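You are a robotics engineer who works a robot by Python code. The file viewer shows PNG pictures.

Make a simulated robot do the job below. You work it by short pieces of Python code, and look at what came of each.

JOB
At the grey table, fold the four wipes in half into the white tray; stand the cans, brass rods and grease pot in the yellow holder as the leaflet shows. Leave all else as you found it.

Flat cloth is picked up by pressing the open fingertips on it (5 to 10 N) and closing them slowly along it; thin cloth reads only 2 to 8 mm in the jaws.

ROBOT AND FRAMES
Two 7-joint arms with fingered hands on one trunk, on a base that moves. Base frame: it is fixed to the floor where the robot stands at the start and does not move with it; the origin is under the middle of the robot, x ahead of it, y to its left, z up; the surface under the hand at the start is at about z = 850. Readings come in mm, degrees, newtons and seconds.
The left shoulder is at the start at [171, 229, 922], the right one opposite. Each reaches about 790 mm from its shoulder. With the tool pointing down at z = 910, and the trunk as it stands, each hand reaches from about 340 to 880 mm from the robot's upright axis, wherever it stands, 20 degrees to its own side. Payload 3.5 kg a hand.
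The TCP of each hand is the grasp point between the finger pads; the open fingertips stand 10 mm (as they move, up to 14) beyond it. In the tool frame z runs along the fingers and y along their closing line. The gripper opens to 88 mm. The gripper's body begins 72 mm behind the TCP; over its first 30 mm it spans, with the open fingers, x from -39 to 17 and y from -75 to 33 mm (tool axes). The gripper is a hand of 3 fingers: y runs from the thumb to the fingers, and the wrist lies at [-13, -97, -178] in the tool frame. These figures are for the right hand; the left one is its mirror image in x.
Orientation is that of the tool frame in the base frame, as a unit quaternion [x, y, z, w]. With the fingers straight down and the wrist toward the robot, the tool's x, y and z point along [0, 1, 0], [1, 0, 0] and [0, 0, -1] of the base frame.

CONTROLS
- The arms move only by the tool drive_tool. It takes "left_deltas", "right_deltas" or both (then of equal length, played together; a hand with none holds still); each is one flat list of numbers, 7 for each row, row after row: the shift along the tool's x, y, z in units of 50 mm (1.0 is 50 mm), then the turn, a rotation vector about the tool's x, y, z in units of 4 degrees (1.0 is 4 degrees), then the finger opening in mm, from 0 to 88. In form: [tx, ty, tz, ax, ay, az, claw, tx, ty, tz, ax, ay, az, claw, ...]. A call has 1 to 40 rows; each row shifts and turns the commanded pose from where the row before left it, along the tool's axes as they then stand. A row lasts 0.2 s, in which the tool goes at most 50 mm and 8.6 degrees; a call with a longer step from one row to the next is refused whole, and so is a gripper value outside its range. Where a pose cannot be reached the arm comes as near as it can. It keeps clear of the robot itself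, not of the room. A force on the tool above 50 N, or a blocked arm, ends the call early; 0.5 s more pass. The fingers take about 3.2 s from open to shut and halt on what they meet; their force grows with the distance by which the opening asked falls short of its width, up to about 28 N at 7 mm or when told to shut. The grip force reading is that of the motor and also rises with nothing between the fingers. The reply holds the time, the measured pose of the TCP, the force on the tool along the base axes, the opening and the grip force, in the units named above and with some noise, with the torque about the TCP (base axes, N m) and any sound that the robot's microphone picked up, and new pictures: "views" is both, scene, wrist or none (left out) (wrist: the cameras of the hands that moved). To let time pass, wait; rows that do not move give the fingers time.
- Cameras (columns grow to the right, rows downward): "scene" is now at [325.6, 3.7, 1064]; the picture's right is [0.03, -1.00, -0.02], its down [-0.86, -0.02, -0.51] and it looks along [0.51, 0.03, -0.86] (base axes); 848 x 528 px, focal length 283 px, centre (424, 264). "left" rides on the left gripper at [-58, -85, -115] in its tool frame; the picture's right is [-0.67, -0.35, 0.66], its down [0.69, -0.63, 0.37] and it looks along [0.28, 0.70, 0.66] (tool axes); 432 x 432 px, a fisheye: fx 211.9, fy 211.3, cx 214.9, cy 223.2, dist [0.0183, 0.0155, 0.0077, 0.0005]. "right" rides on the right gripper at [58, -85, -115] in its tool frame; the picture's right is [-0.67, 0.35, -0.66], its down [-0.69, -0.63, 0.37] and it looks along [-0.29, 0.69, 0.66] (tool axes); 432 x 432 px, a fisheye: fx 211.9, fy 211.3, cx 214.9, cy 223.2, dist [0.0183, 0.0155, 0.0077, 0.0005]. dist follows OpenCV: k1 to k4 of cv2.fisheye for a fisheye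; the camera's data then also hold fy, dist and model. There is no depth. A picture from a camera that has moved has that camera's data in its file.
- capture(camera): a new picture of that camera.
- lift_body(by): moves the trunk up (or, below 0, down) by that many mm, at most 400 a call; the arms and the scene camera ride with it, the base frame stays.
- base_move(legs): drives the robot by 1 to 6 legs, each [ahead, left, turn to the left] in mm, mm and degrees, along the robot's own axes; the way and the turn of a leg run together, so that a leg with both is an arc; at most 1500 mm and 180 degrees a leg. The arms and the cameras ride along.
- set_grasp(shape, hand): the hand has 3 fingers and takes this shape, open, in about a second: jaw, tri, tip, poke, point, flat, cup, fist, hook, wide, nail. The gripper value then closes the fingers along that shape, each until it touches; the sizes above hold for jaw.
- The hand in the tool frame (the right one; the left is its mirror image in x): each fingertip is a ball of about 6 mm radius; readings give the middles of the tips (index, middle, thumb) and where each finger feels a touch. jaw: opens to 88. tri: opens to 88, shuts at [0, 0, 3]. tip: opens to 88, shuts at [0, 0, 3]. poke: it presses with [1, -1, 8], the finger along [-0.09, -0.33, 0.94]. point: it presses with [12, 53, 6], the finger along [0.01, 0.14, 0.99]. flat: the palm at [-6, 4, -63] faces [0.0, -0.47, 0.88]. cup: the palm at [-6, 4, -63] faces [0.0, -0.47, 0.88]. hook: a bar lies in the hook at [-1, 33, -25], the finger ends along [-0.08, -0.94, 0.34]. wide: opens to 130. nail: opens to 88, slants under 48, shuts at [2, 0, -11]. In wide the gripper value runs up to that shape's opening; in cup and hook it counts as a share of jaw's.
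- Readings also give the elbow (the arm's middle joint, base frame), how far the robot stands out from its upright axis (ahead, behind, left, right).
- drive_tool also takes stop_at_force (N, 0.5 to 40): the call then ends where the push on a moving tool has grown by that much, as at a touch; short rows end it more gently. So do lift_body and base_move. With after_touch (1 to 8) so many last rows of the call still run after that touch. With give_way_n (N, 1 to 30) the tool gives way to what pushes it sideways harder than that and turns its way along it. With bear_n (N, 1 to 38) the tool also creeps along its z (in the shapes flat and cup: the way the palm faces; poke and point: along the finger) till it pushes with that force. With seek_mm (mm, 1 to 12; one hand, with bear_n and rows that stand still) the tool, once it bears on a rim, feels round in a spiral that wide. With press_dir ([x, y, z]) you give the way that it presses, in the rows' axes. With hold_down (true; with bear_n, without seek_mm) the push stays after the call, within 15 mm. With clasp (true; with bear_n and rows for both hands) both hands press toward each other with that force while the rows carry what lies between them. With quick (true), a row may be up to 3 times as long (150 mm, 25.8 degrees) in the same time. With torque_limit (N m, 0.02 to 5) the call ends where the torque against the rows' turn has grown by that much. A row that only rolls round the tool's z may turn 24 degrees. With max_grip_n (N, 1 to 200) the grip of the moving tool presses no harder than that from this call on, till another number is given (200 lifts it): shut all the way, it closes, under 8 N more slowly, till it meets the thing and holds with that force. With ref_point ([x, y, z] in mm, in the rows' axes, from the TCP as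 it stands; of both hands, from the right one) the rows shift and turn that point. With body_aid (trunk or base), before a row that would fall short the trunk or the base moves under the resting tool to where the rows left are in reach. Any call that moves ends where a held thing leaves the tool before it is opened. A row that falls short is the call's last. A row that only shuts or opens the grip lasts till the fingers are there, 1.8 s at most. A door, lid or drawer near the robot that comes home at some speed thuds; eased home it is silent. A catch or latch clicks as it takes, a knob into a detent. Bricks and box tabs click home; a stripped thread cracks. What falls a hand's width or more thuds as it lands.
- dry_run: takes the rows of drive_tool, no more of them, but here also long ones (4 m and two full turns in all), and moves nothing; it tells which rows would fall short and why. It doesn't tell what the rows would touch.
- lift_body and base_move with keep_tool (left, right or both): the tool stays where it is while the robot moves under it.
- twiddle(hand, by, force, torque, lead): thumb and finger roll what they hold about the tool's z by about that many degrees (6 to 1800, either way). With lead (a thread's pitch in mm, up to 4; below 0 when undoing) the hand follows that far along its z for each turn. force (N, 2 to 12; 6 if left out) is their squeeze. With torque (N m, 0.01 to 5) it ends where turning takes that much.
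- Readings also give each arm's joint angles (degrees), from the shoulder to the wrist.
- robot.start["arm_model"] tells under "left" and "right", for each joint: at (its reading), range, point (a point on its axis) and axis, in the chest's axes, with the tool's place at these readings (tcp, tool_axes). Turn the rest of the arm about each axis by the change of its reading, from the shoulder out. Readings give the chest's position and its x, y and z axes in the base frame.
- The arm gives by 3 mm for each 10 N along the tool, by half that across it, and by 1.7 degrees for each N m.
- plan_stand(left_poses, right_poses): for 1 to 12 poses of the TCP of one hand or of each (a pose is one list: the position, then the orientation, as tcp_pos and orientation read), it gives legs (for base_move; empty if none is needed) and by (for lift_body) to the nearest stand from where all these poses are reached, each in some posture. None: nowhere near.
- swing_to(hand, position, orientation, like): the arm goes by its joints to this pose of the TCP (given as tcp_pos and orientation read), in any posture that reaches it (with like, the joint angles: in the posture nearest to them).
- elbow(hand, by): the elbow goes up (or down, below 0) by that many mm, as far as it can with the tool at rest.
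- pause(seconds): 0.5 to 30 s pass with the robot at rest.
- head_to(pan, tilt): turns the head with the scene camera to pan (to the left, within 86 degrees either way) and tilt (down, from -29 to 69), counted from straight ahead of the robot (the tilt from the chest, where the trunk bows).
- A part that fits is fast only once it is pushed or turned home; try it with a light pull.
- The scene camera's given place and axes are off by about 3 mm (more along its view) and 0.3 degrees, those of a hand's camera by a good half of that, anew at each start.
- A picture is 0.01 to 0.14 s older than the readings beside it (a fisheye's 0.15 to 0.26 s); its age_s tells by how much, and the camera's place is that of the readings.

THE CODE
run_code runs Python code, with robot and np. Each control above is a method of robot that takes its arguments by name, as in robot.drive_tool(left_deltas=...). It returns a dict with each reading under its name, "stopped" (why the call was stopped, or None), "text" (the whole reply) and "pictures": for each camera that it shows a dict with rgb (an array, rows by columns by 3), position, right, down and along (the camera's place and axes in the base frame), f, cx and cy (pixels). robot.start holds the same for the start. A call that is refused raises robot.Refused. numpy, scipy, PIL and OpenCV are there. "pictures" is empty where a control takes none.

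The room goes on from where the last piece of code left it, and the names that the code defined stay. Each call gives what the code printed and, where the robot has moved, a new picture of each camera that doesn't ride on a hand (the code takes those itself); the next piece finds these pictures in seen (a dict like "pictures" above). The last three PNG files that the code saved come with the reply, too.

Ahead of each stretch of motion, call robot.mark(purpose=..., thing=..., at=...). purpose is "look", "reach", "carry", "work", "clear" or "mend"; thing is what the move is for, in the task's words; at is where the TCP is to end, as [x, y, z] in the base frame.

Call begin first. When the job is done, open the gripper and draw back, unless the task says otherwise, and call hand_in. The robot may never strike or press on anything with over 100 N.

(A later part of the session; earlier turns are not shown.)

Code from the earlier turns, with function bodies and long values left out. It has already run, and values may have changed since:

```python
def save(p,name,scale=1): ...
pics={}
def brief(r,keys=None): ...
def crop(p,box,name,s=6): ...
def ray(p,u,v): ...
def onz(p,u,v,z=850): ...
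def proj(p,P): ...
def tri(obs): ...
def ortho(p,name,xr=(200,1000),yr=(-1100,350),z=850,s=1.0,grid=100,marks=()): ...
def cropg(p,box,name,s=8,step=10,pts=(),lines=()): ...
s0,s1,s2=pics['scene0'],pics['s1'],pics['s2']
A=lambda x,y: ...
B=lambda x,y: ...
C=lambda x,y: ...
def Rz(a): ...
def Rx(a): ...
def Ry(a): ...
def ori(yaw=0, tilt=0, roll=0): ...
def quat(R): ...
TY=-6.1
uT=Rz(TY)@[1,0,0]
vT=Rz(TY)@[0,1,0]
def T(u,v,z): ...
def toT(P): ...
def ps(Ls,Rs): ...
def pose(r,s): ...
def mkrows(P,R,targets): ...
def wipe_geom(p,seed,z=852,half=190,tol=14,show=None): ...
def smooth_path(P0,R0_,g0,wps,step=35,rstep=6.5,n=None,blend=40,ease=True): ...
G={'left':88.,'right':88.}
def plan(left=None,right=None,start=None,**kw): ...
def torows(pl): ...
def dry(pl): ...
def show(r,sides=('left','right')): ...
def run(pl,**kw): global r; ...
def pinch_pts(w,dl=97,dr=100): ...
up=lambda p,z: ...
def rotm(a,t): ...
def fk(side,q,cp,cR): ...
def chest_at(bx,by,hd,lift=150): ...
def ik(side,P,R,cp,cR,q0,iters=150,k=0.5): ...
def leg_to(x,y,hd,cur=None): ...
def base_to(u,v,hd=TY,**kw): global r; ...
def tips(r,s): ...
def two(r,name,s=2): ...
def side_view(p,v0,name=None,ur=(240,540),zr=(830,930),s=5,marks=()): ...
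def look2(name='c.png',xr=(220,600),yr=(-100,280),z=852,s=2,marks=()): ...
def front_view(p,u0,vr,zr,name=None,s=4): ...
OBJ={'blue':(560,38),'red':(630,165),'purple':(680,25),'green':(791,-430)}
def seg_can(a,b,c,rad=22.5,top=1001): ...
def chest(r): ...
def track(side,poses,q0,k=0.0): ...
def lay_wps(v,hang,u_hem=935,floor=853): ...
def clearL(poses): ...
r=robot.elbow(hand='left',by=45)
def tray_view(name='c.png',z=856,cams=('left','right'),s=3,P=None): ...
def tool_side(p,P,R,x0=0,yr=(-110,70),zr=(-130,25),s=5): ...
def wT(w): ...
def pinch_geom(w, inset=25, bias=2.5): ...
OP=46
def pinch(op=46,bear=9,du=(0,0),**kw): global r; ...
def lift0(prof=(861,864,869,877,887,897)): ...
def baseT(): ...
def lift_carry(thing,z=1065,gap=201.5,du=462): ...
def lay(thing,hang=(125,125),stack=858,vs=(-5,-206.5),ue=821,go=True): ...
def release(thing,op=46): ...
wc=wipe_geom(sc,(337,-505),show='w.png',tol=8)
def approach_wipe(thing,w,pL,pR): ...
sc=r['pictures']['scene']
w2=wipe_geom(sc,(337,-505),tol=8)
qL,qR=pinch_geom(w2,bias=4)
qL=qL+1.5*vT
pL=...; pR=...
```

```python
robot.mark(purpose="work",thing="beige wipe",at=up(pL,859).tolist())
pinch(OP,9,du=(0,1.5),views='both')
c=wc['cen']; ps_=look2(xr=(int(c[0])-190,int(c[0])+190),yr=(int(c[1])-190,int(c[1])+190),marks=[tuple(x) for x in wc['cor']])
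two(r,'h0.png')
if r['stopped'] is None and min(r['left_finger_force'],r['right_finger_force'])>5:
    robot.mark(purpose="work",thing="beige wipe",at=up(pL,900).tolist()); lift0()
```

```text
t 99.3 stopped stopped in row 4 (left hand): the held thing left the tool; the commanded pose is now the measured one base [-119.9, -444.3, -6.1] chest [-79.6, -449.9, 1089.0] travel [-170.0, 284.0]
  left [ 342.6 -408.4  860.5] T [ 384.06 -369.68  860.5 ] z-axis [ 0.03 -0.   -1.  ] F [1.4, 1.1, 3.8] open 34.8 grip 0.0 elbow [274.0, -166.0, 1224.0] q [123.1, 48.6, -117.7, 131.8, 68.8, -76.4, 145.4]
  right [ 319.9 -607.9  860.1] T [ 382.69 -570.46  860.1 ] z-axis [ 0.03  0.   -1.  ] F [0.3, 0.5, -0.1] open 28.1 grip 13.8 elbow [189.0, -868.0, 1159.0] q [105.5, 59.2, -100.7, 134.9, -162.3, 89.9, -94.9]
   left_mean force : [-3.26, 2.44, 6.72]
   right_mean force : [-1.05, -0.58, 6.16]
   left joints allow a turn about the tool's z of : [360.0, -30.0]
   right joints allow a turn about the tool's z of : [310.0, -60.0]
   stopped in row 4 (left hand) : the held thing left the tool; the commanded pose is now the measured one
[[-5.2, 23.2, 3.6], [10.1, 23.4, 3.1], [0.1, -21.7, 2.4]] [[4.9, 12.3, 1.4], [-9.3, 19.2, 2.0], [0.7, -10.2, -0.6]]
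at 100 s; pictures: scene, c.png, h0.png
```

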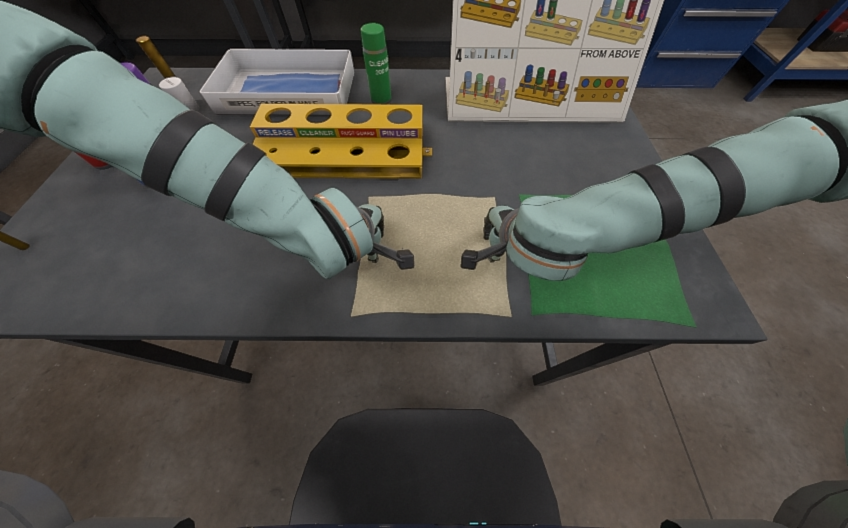

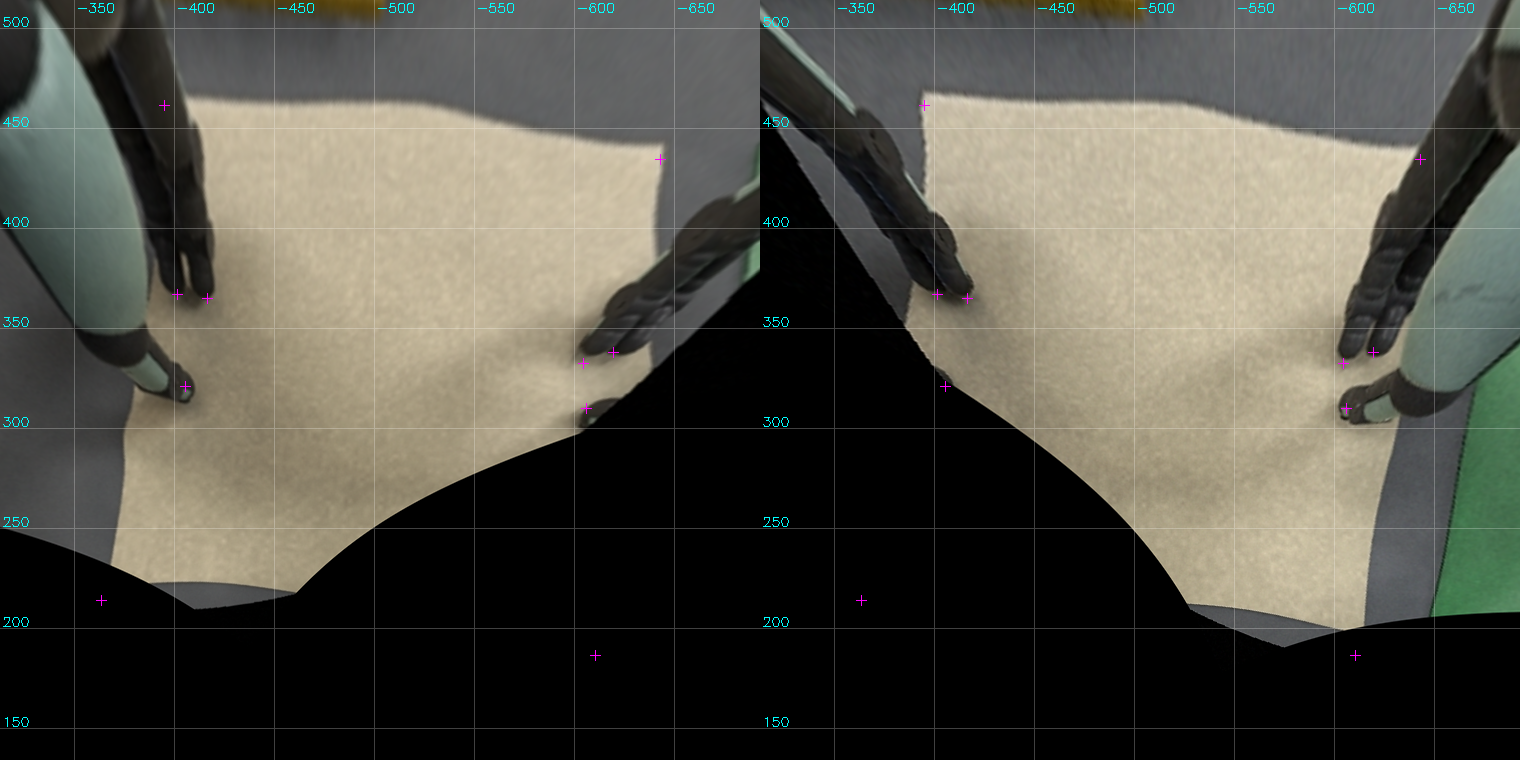

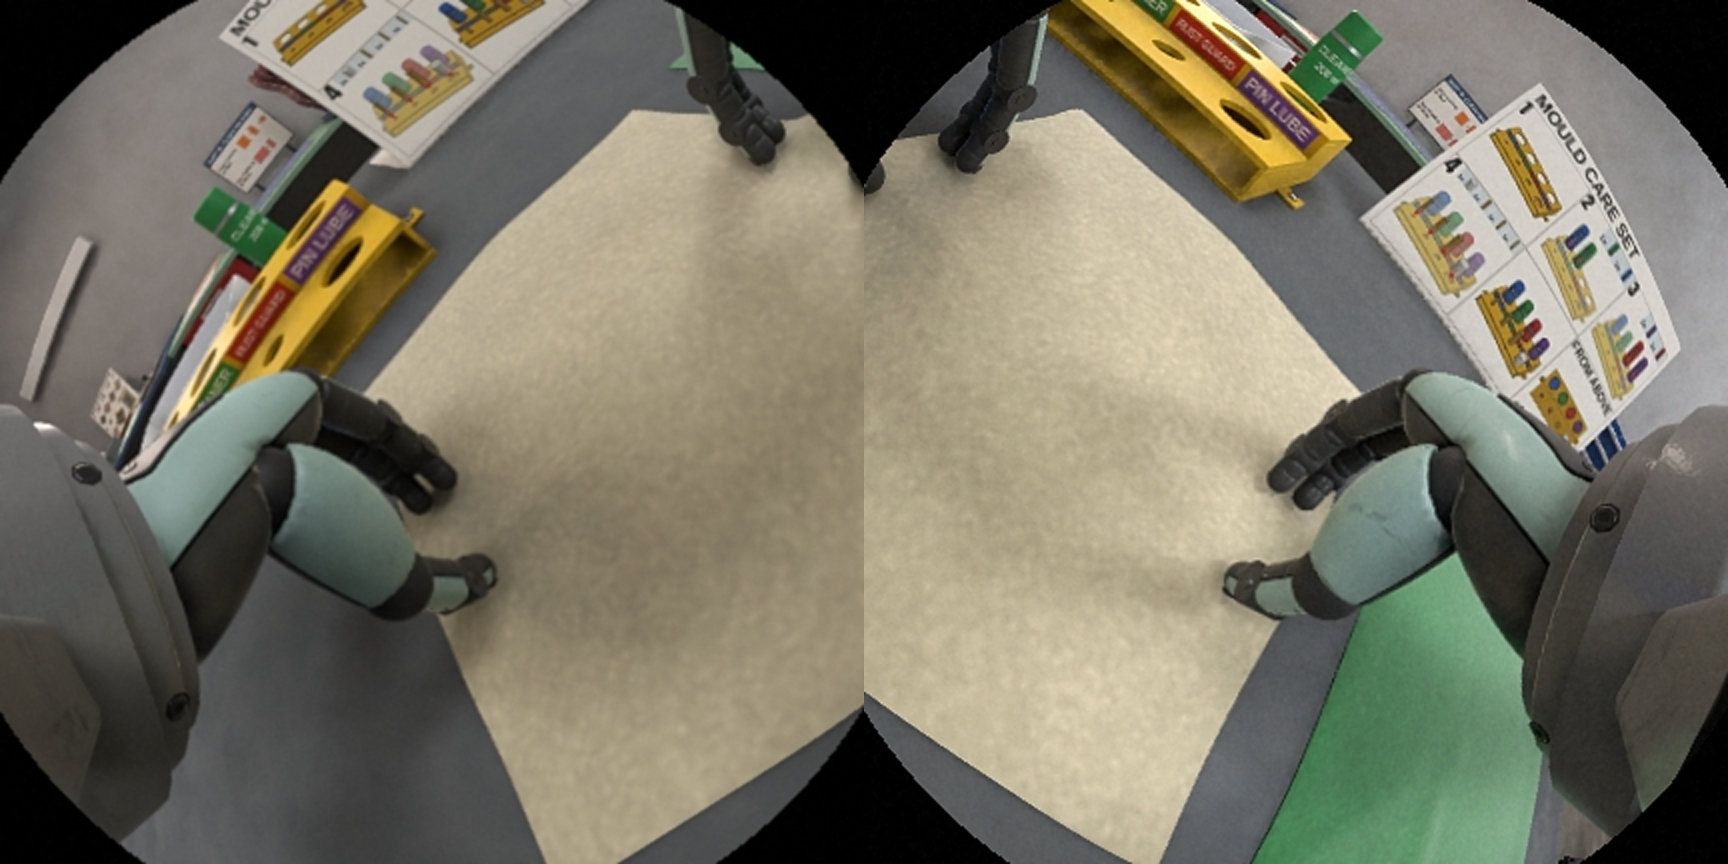

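```python
def close_on(gl,gr,bear=9,**kw):
    global r
    n=int(np.ceil(max(gl,gr)/5))
    def rows(g0):
        gs=[g0]+[g if g>2.5 else 0 for g in g0-5*np.arange(1,n+1)]+[0]
        return [x for g in gs for x in [0,0,0,0,0,0,float(g)]]
    r=robot.drive_tool(left_deltas=rows(gl),right_deltas=rows(gr),bear_n=bear,max_grip_n=14,**kw)
    G['left']=G['right']=0.
    show(r); print(r['left_fingertips'],r['right_fingertips'])
close_on(35,31,views='both')
ps_=look2(xr=(int(c[0])-190,int(c[0])+190),yr=(int(c[1])-190,int(c[1])+190),marks=[tuple(x) for x in wc['cor']])
two(r,'h0.png')
if r['stopped'] is None and min(r['left_finger_force'],r['right_finger_force'])>5:
    robot.mark(purpose="work",thing="beige wipe",at=up(pL,900).tolist()); lift0()
```

```text
t 101.6 stopped stopped in row 3 (right hand): the held thing left the tool; the commanded pose is now the measured one base [-120.0, -444.3, -6.1] chest [-81.1, -449.4, 1089.3] travel [-170.0, 285.0]
  left [ 342.  -408.4  859.5] T [ 383.46 -369.75  859.5 ] z-axis [ 0.03 -0.   -1.  ] F [0.5, 0.8, 1.6] open 15.4 grip 6.7 elbow [275.0, -167.0, 1222.0] q [122.8, 48.4, -117.7, 131.6, 68.5, -76.6, 145.6]
  right [ 319.8 -607.3  860.8] T [ 382.52 -569.88  860.8 ] z-axis [ 0.04  0.   -1.  ] F [0.8, -0.4, 6.4] open 18.7 grip 0.1 elbow [189.0, -868.0, 1159.0] q [105.5, 59.0, -100.9, 134.9, -162.9, 90.0, -94.7]
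   left_mean force : [-1.56, 1.05, 5.91]
   right_mean force : [0.52, 0.16, 5.82]
   left joints allow a turn about the tool's z of : [360.0, -30.0]
   right joints allow a turn about the tool's z of : [310.0, -60.0]
   stopped in row 3 (right hand) : the held thing left the tool; the commanded pose is now the measured one
[[-4.8, 8.4, 2.2], [10.1, 15.5, 2.5], [-1.7, -7.2, 0.7]] [[5.1, 19.5, 4.4], [-9.5, 17.0, 3.7], [0.1, -13.5, 2.7]]
at 102 s; pictures: scene, c.png, h0.png
```

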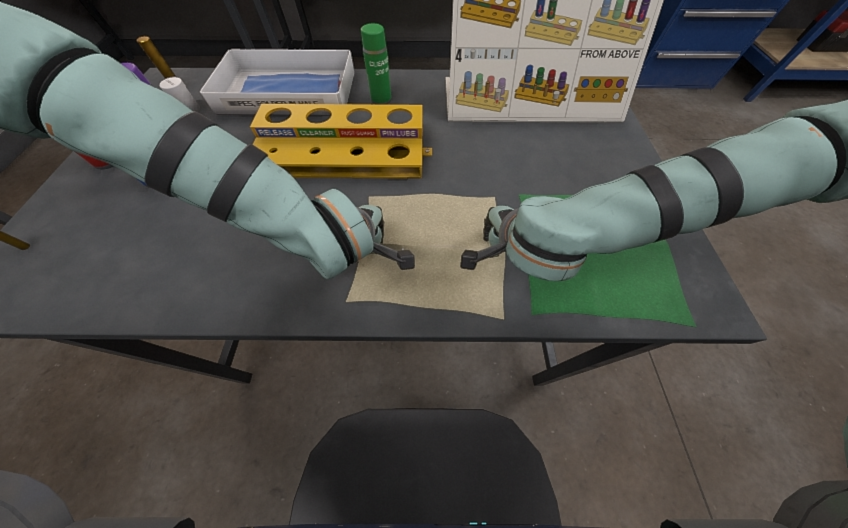

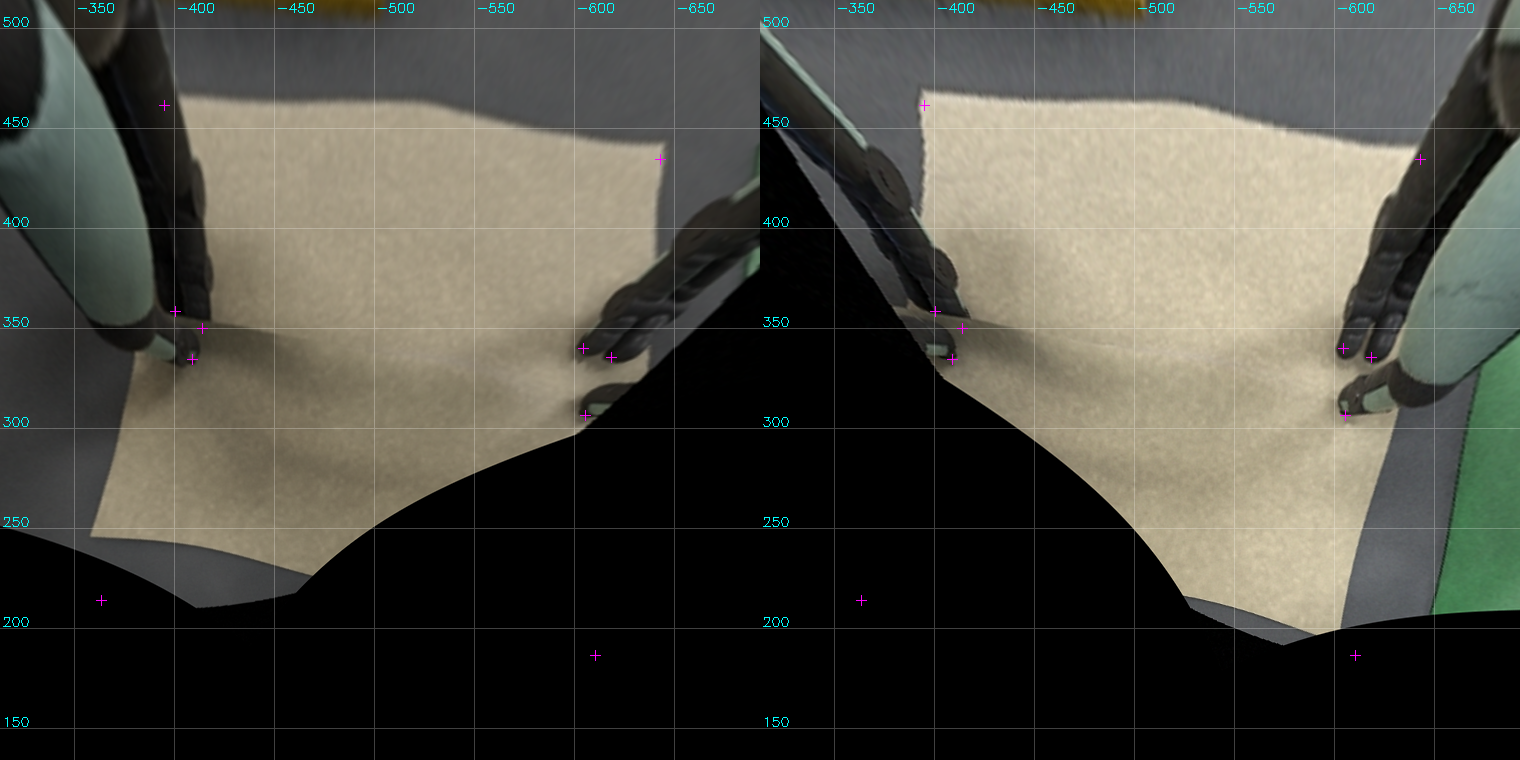

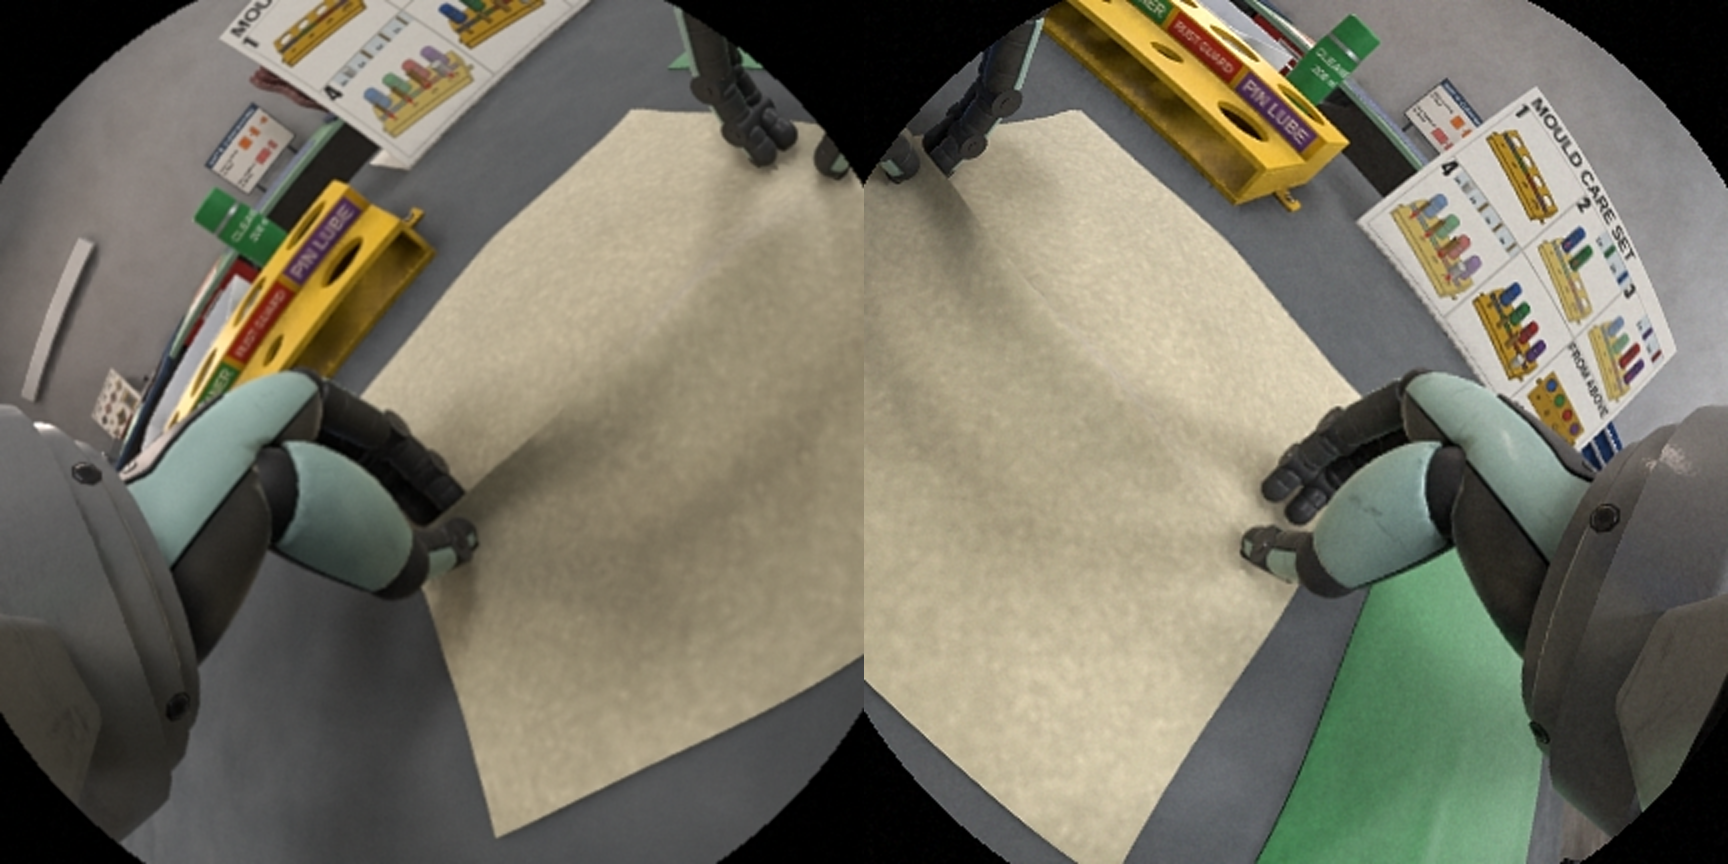

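```python
robot.mark(purpose="mend",thing="beige wipe",at=up(pR,860).tolist())
q=T(381,-568,0); R3=ori(wc['yaw'],3)
run({'right':[(up(q,868),R3,19),(up(q,871),R3,48),(up(q,871),R3,48),(up(q,864.5),R3,48)]})
show(r,['right'])
def close_on(gl,gr,bear=9,pre=1,**kw):
    global r
    n=int(np.ceil(max(gl,gr)/5))
    def rows(g0):
        gs=[g0]*pre+[g if g>2.5 else 0 for g in g0-5*np.arange(1,n+1)]+[0]
        return [x for g in gs for x in [0,0,0,0,0,0,float(g)]]
    r=robot.drive_tool(left_deltas=rows(gl),right_deltas=rows(gr),bear_n=bear,max_grip_n=14,**kw)
    G['left']=G['right']=0.
    show(r); print(r['left_fingertips'],r['right_fingertips'])
close_on(15,48,bear=10,pre=2,views='both')
ps_=look2(xr=(int(c[0])-190,int(c[0])+190),yr=(int(c[1])-190,int(c[1])+190),marks=[tuple(x) for x in wc['cor']])
two(r,'h0.png')
```

```text
t 103.6 stopped None base [-120.0, -444.3, -6.1] chest [-81.4, -449.5, 1090.4] travel [-170.0, 285.0]
  right [ 318.4 -605.5  861.7] T [ 380.94 -568.24  861.7 ] z-axis [ 0.05 -0.01 -1.  ] F [0.4, -1.0, 1.3] open 47.0 grip 0.0 elbow [192.0, -862.0, 1164.0] q [106.6, 57.9, -102.3, 135.3, -164.1, 91.1, -93.5]
   right joints allow a turn about the tool's z of : [310.0, -60.0]
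t 109.1 stopped None base [-120.0, -444.3, -6.1] chest [-82.9, -448.7, 1090.5] travel [-170.0, 285.0]
  left [ 341.3 -407.3  859. ] T [ 382.65 -368.73  859.  ] z-axis [ 0.03 -0.   -1.  ] F [-1.9, 4.0, 10.7] open 7.2 grip 13.4 elbow [275.1, -166.0, 1222.0] q [122.3, 48.3, -117.7, 131.4, 68.1, -76.6, 145.7]
  right [ 319.9 -604.9  859.3] T [ 382.37 -567.48  859.3 ] z-axis [ 0.06 -0.01 -1.  ] F [1.8, -2.4, 11.4] open 7.2 grip 13.6 elbow [193.0, -860.0, 1163.0] q [106.7, 57.5, -103.3, 134.8, -165.0, 90.4, -92.5]
   left_mean force : [-0.41, 2.48, 9.72]
   right_mean force : [-0.96, -0.46, 8.95]
   left joints allow a turn about the tool's z of : [360.0, -30.0]
   right joints allow a turn about the tool's z of : [310.0, -180.0]
[[-6.2, 7.2, 2.4], [9.2, 5.6, 1.5], [-1.6, -3.9, 0.5]] [[5.1, 5.7, 2.6], [-9.0, 8.2, 1.2], [1.1, -3.4, -0.5]]
at 109 s; pictures: scene, c.png, h0.png
```

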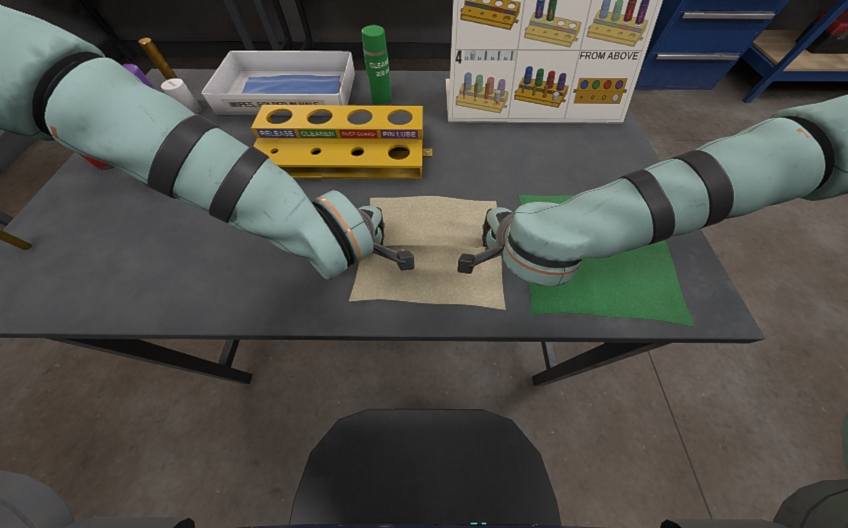

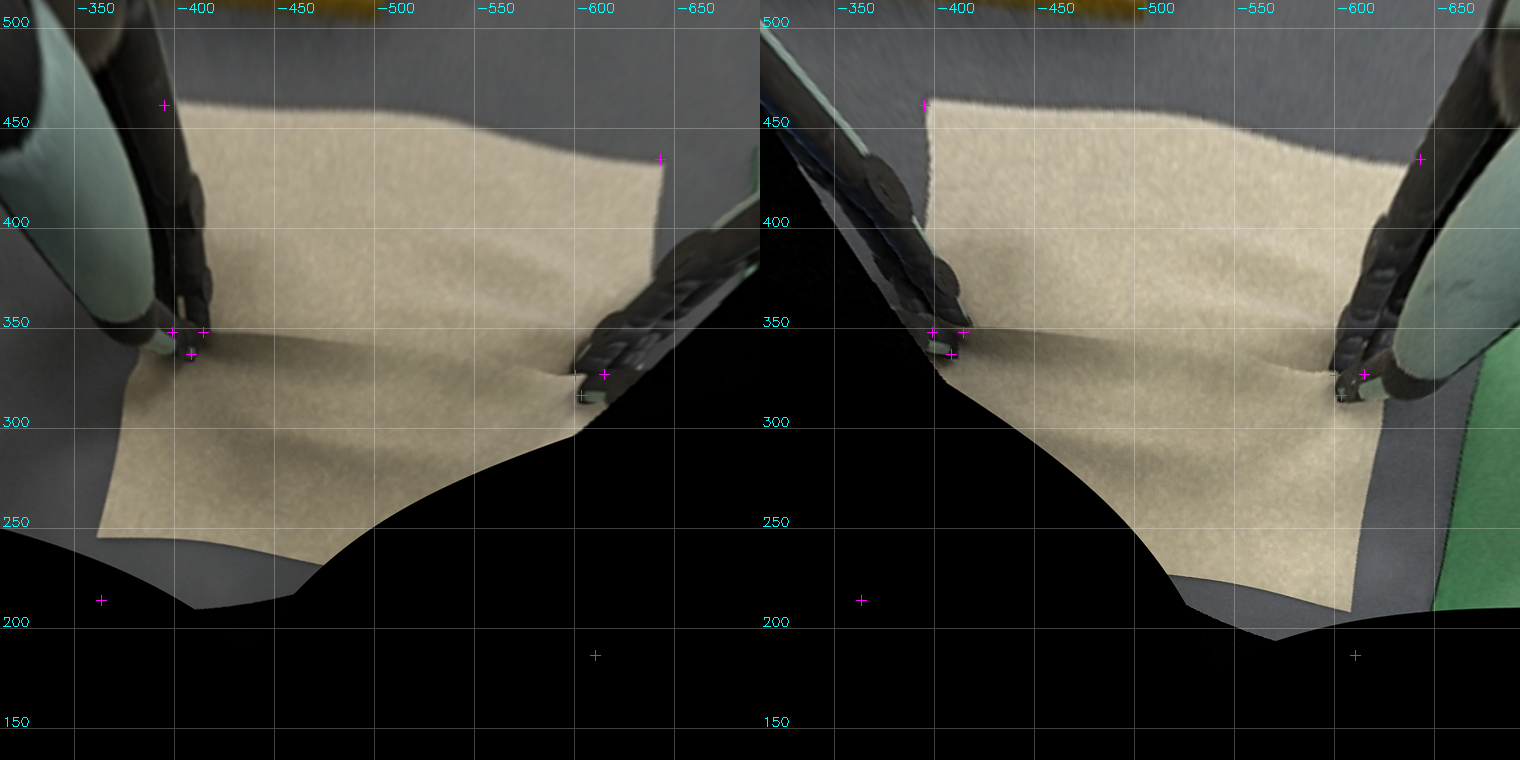

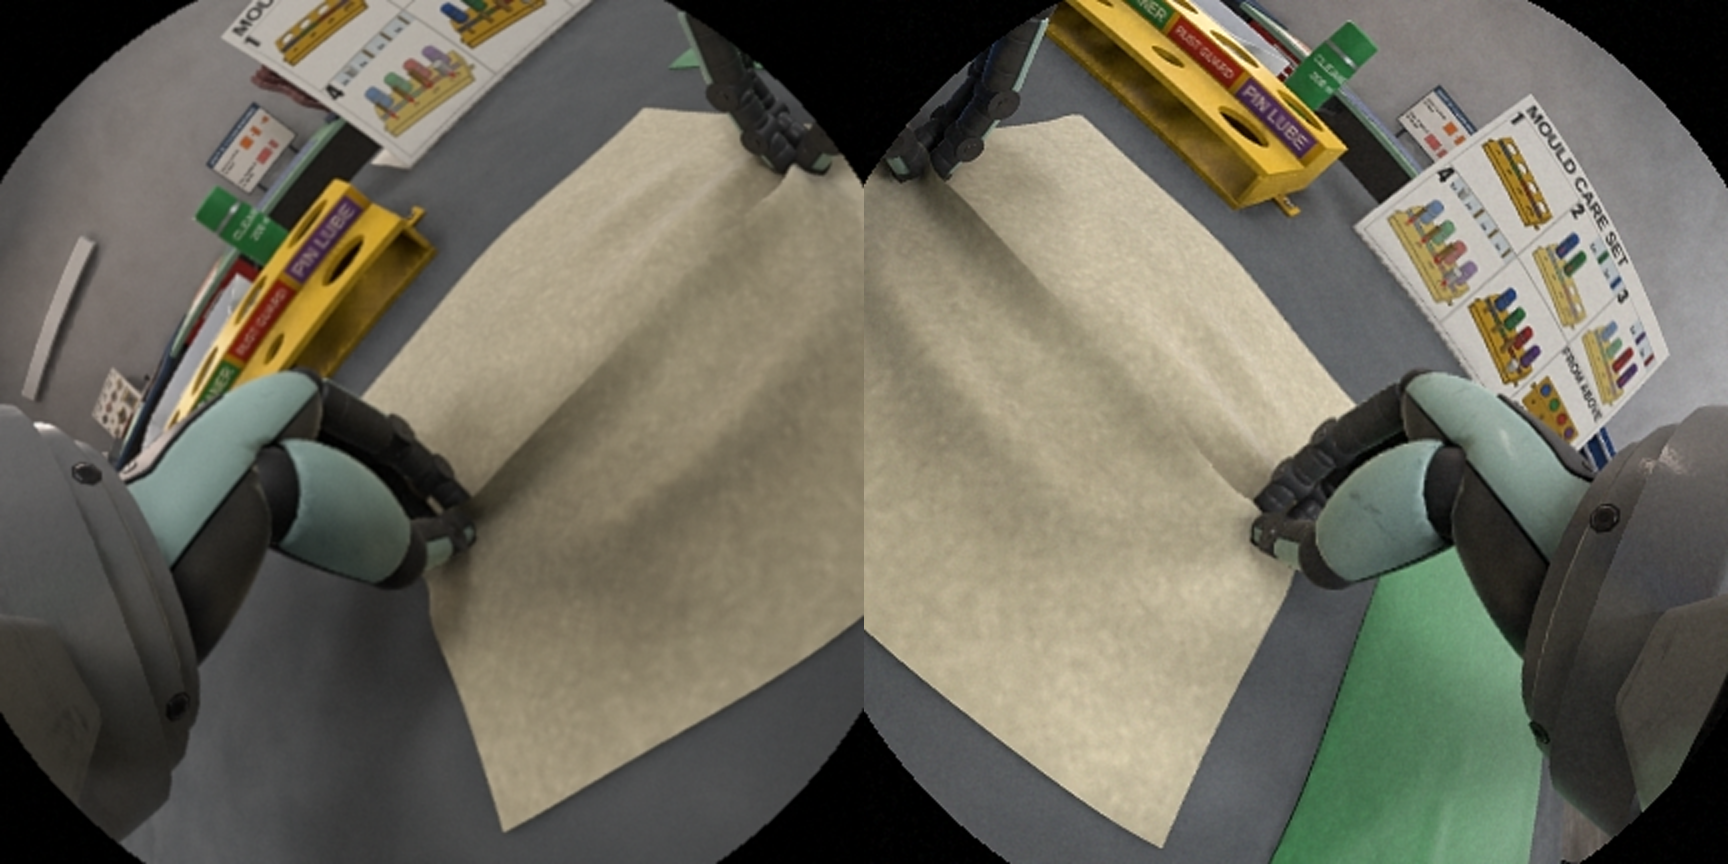

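```python
robot.mark(purpose="work",thing="beige wipe",at=up(pL,900).tolist()); lift0()
```

```text
t 110.9 stopped None base [-120.0, -444.3, -6.1] chest [-80.7, -449.5, 1089.2] travel [-170.0, 285.0]
  left [ 341.3 -408.4  894. ] T [ 382.77 -369.82  894.  ] z-axis [ 0.03 -0.   -1.  ] F [-1.3, -0.8, 1.1] open 6.7 grip 14.4 elbow [261.0, -156.0, 1247.0] q [127.7, 51.5, -115.9, 133.1, 74.6, -75.6, 141.3]
  right [ 319.2 -605.7  891.9] T [ 381.76 -568.35  891.9 ] z-axis [ 0.05 -0.01 -1.  ] F [-0.1, -0.2, -1.4] open 4.6 grip 13.6 elbow [183.0, -861.0, 1196.0] q [114.0, 59.9, -103.7, 136.5, -157.1, 88.4, -93.0]
   left joints allow a turn about the tool's z of : [70.0, -80.0]
   right joints allow a turn about the tool's z of : [320.0, -60.0]
[[-6.2, 7.2, 2.4], [9.2, 5.6, 1.5], [-1.7, -3.6, 0.1]] [[4.7, 5.4, 3.4], [-8.9, 6.2, 1.9], [1.2, -3.6, 0.9]]
at 111 s; pictures: scene, h.png
```

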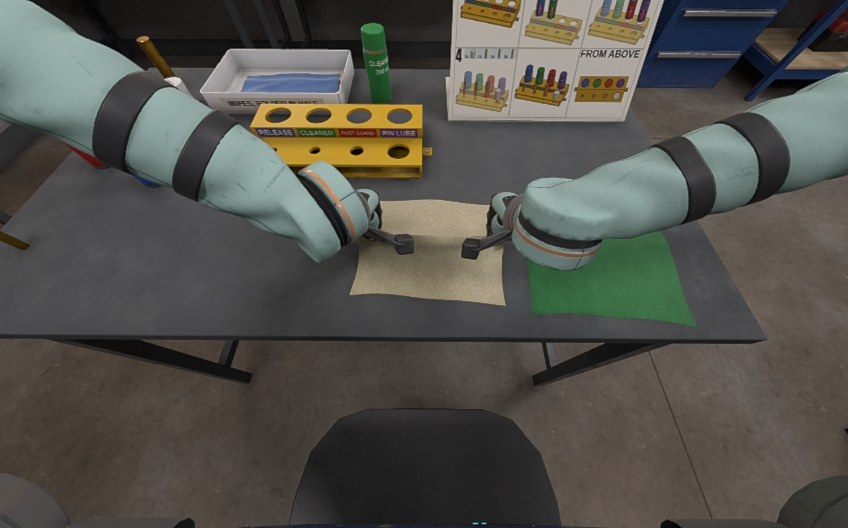

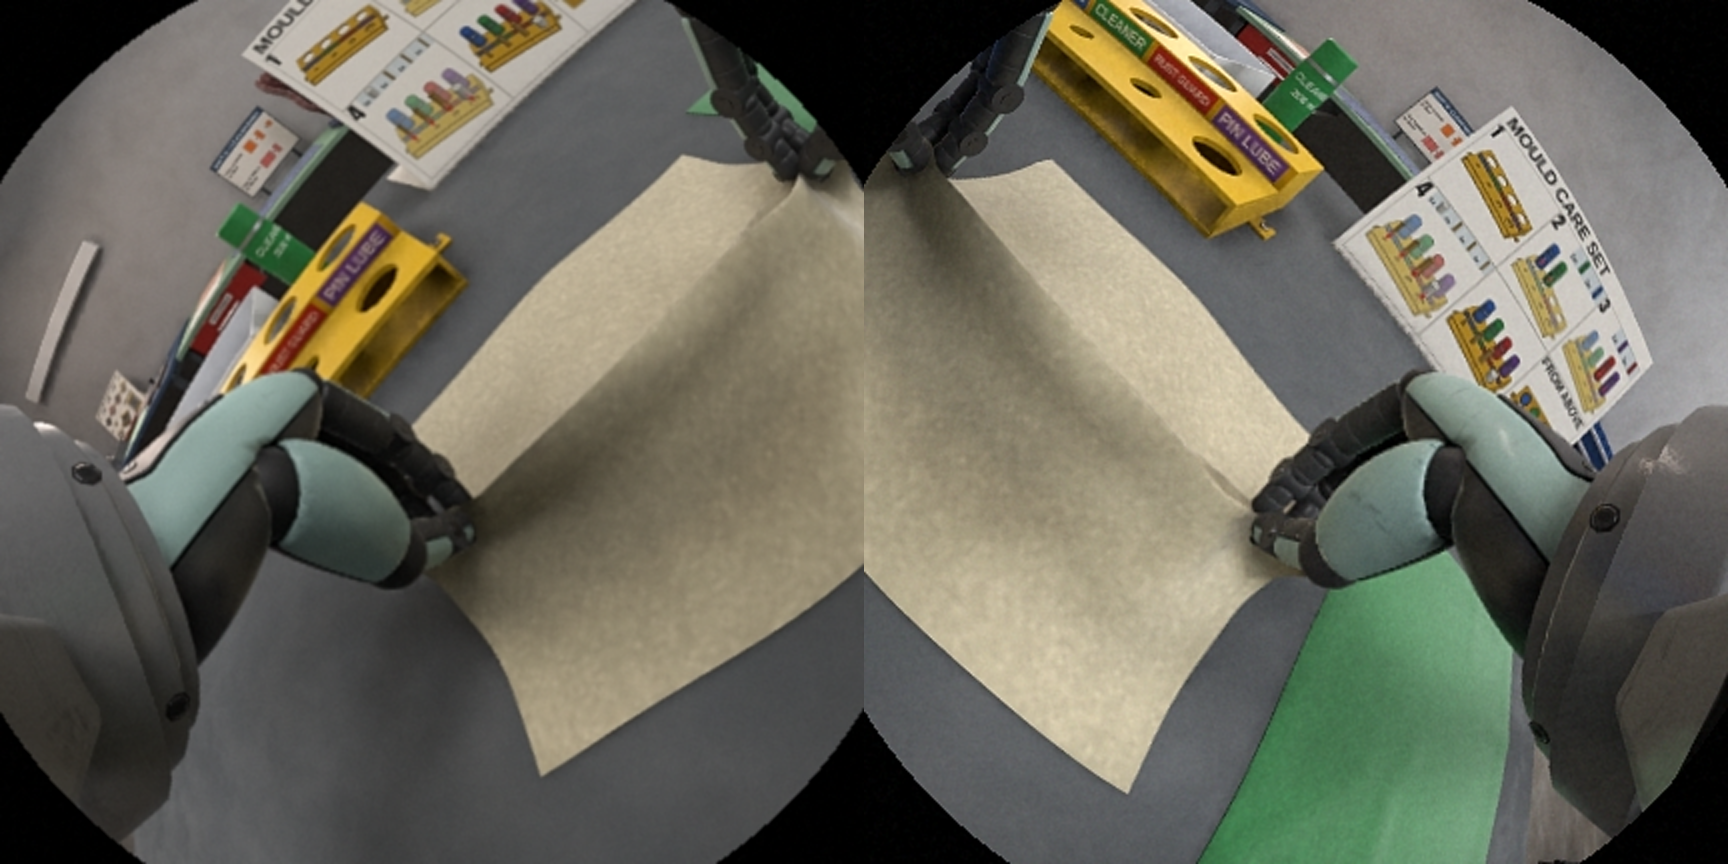

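```python
lift_carry('beige wipe',gap=199,z=1068)
if r['stopped'] is None:
    robot.mark(purpose="carry",thing="beige wipe",at=T(821,-5,885).tolist())
    base_to(114,-106); show(r)
    tl=toT(pose(r,'left')[0]); 
    front_view(r['pictures']['scene'],tl[0],(tl[1]-270,tl[1]+60),(tl[2]-160,tl[2]+40),'a.png')
    hp={c:robot.capture(camera=c)['pictures'][c] for c in('left','right')}
    two({'pictures':hp},'h.png')
```

```text
DRY 10 rows: every row is in reach
t 113.5 stopped None base [-120.0, -444.3, -6.1] chest [-80.6, -449.3, 1088.7] travel [-170.0, 285.0]
  left [ 350.5 -394.3 1068. ] T [ 390.42 -354.82 1068.  ] z-axis [ 0.07 -0.01 -1.  ] F [-2.3, -2.0, 0.6] open 6.5 grip 14.1 elbow [176.0, -101.0, 1322.0] q [150.2, 66.0, -109.9, 128.1, 106.7, -77.1, 114.6]
  right [ 329.2 -592.1 1067.9] T [ 390.26 -553.77 1067.9 ] z-axis [ 0.06 -0.01 -1.  ] F [-0.4, 0.2, -2.8] open 3.1 grip 14.1 elbow [128.0, -863.0, 1278.0] q [134.1, 67.1, -90.5, 127.8, -126.1, 92.9, -115.8]
   left joints allow a turn about the tool's z of : [120.0, -80.0]
   right joints allow a turn about the tool's z of : [320.0, -50.0]
base now T [ 115.77 -102.68] -6.2 stopped None
t 117.4 stopped None base [104.2, -114.4, -6.2] chest [142.3, -119.3, 1088.6] travel [-169.0, 285.0]
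  left [ 573.6  -63.9 1067. ] T [ 577.14   -2.59 1067.  ] z-axis [ 0.07 -0.01 -1.  ] F [-1.9, 0.4, 0.6] open 5.3 grip 14.1 elbow [398.0, 229.0, 1322.0] q [150.1, 65.9, -109.9, 128.1, 106.6, -77.1, 114.6]
  right [ 552.7 -261.5 1067.3] T [ 577.36 -201.29 1067.3 ] z-axis [ 0.06 -0.01 -1.  ] F [-1.8, 0.2, -1.7] open 3.1 grip 13.8 elbow [351.0, -533.0, 1278.0] q [134.1, 67.1, -90.6, 127.7, -126.1, 92.9, -115.7]
at 120 s; pictures: scene, a.png, h.png
```

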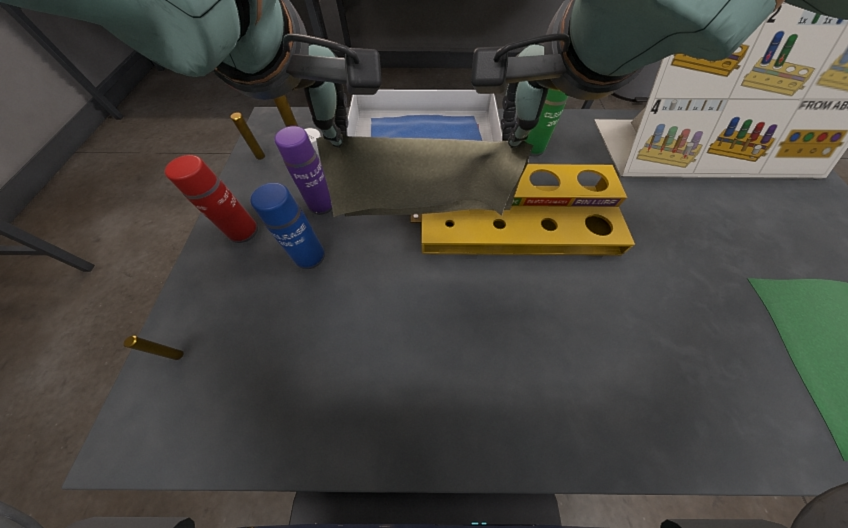

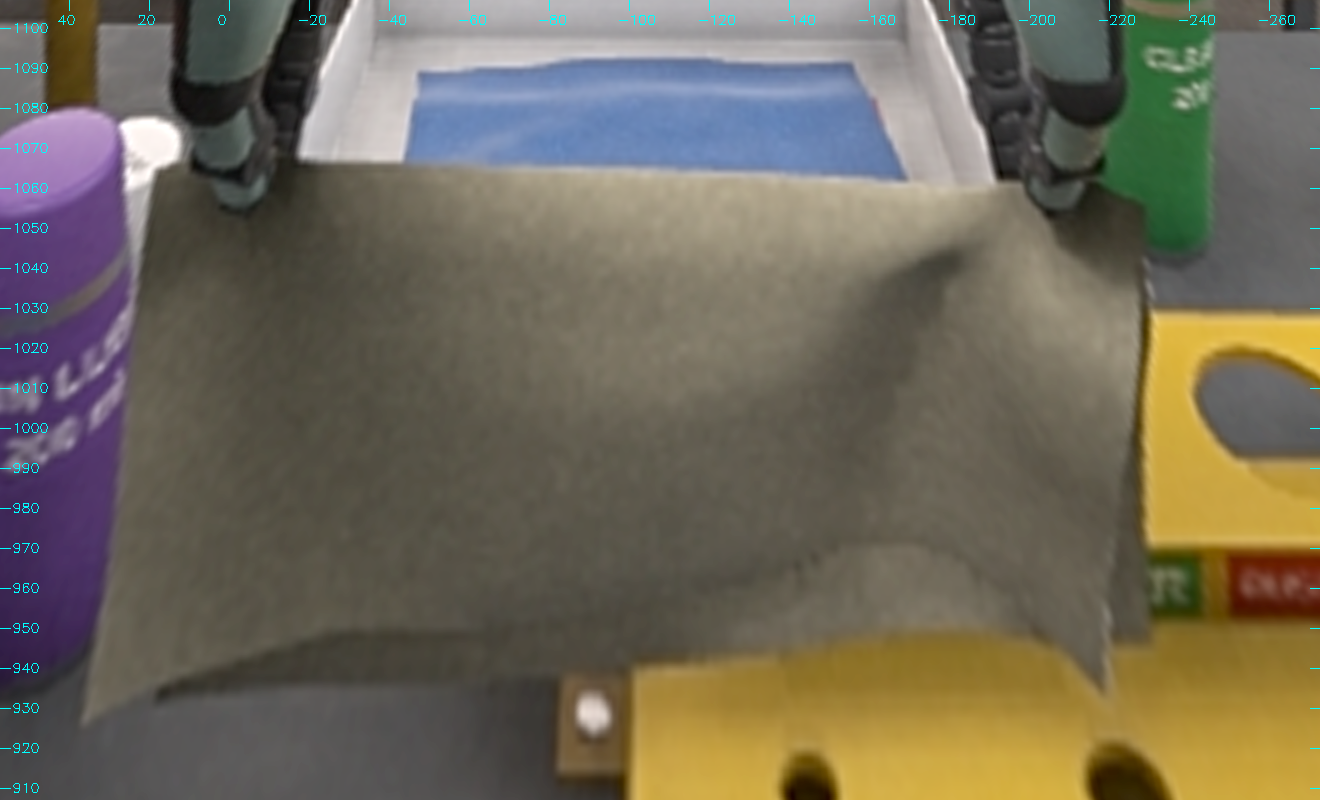

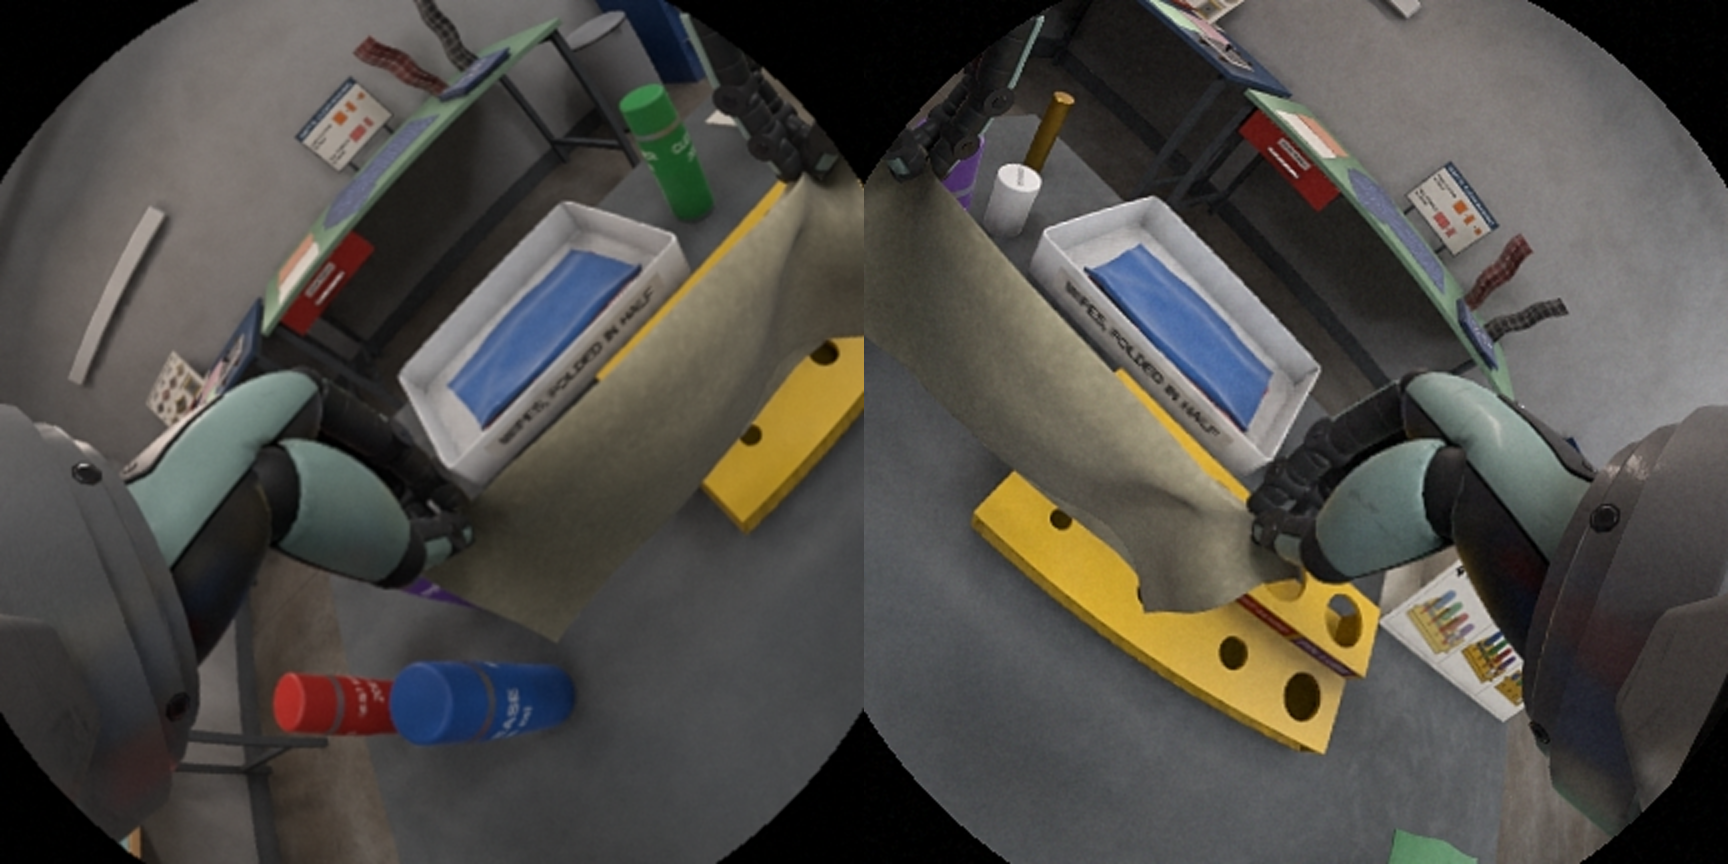

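```python
def lay(thing,hang=(125,125),stack=858,floor=854,vs=(-5,-206.5),ue=821,go=True):
    W={}
    for s,h,v in zip(('left','right'),hang,vs):
        zt=floor+h; zf=stack+22; zc=max(pose(r,s)[0][2],912+h+22); ue_=ue+(125-h)*0.8
        W[s]=([(T(790,v,zc),ori(TY,16),0),(T(938,v,zt+55),ori(TY,27),0),(T(943,v,zt+14),ori(TY,27),0)],
              [(T(939,v,zt+2),ori(TY,26),0),(T(917,v,zt-10),ori(TY,24),0),(T((917+ue_+12)/2,v,(zt-10+zf+10)/2),ori(TY,16),0),(T(ue_+12,v,zf+10),ori(TY,10),0),(T(ue_,v,zf),ori(TY,8),0)])
    A_=plan(left=W['left'][0],right=W['right'][0],step=30)
    B_=plan(left=W['left'][1],right=W['right'][1],start={s:A_[s][-1][:2] for s in A_},step=17,blend=12)
    pl={s:A_[s][:-1]+B_[s] for s in A_}
    o=dry(pl)
    tr=track('left',pl['left'],r['left_joint angles'])
    cl=min(seg_can(t[3][3],t[3][5],OBJ[c]) for t in tr for c in('blue','purple','red')); print('min clearance of forearm axis',round(cl),'end elbow',toT(tr[-1][3][3]).round())
    if go and 'every row' in o['text'] and cl>66:
        robot.mark(purpose="carry",thing=thing,at=pl['left'][-1][0].tolist())
        run(pl,views='both'); show(r); two(r,'h.png'); tray_view(P=r['pictures'],z=stack+2)
lay('beige wipe',(125,124),stack=864,floor=859,vs=(-6,-205),ue=819)
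```

```text
DRY 27 rows: every row is in reach
min clearance of forearm axis 77 end elbow [ 503.  185. 1161.]
t 130.3 stopped None base [104.1, -114.6, -6.2] chest [143.5, -120.4, 1087.8] travel [-169.0, 285.0]
  left [813.2 -93.5 886.7] T [818.53  -6.56 886.7 ] z-axis [ 0.14 -0.01 -0.99] F [-0.2, -0.5, 1.1] open 5.3 grip 14.1 elbow [519.0, 135.0, 1166.0] q [112.5, 40.7, -109.8, 76.4, 76.3, -51.4, 95.2]
  right [ 792.5 -291.5  886.5] T [ 818.99 -205.64  886.5 ] z-axis [ 0.14 -0.01 -0.99] F [1.8, 1.1, -0.6] open 3.1 grip 13.8 elbow [455.0, -468.0, 1135.0] q [104.5, 42.9, -96.3, 76.5, -138.6, 59.5, -120.0]
   left joints allow a turn about the tool's z of : [20.0, -70.0]
   right joints allow a turn about the tool's z of : [70.0, -30.0]
at 130 s; pictures: scene, h.png, c.png
```

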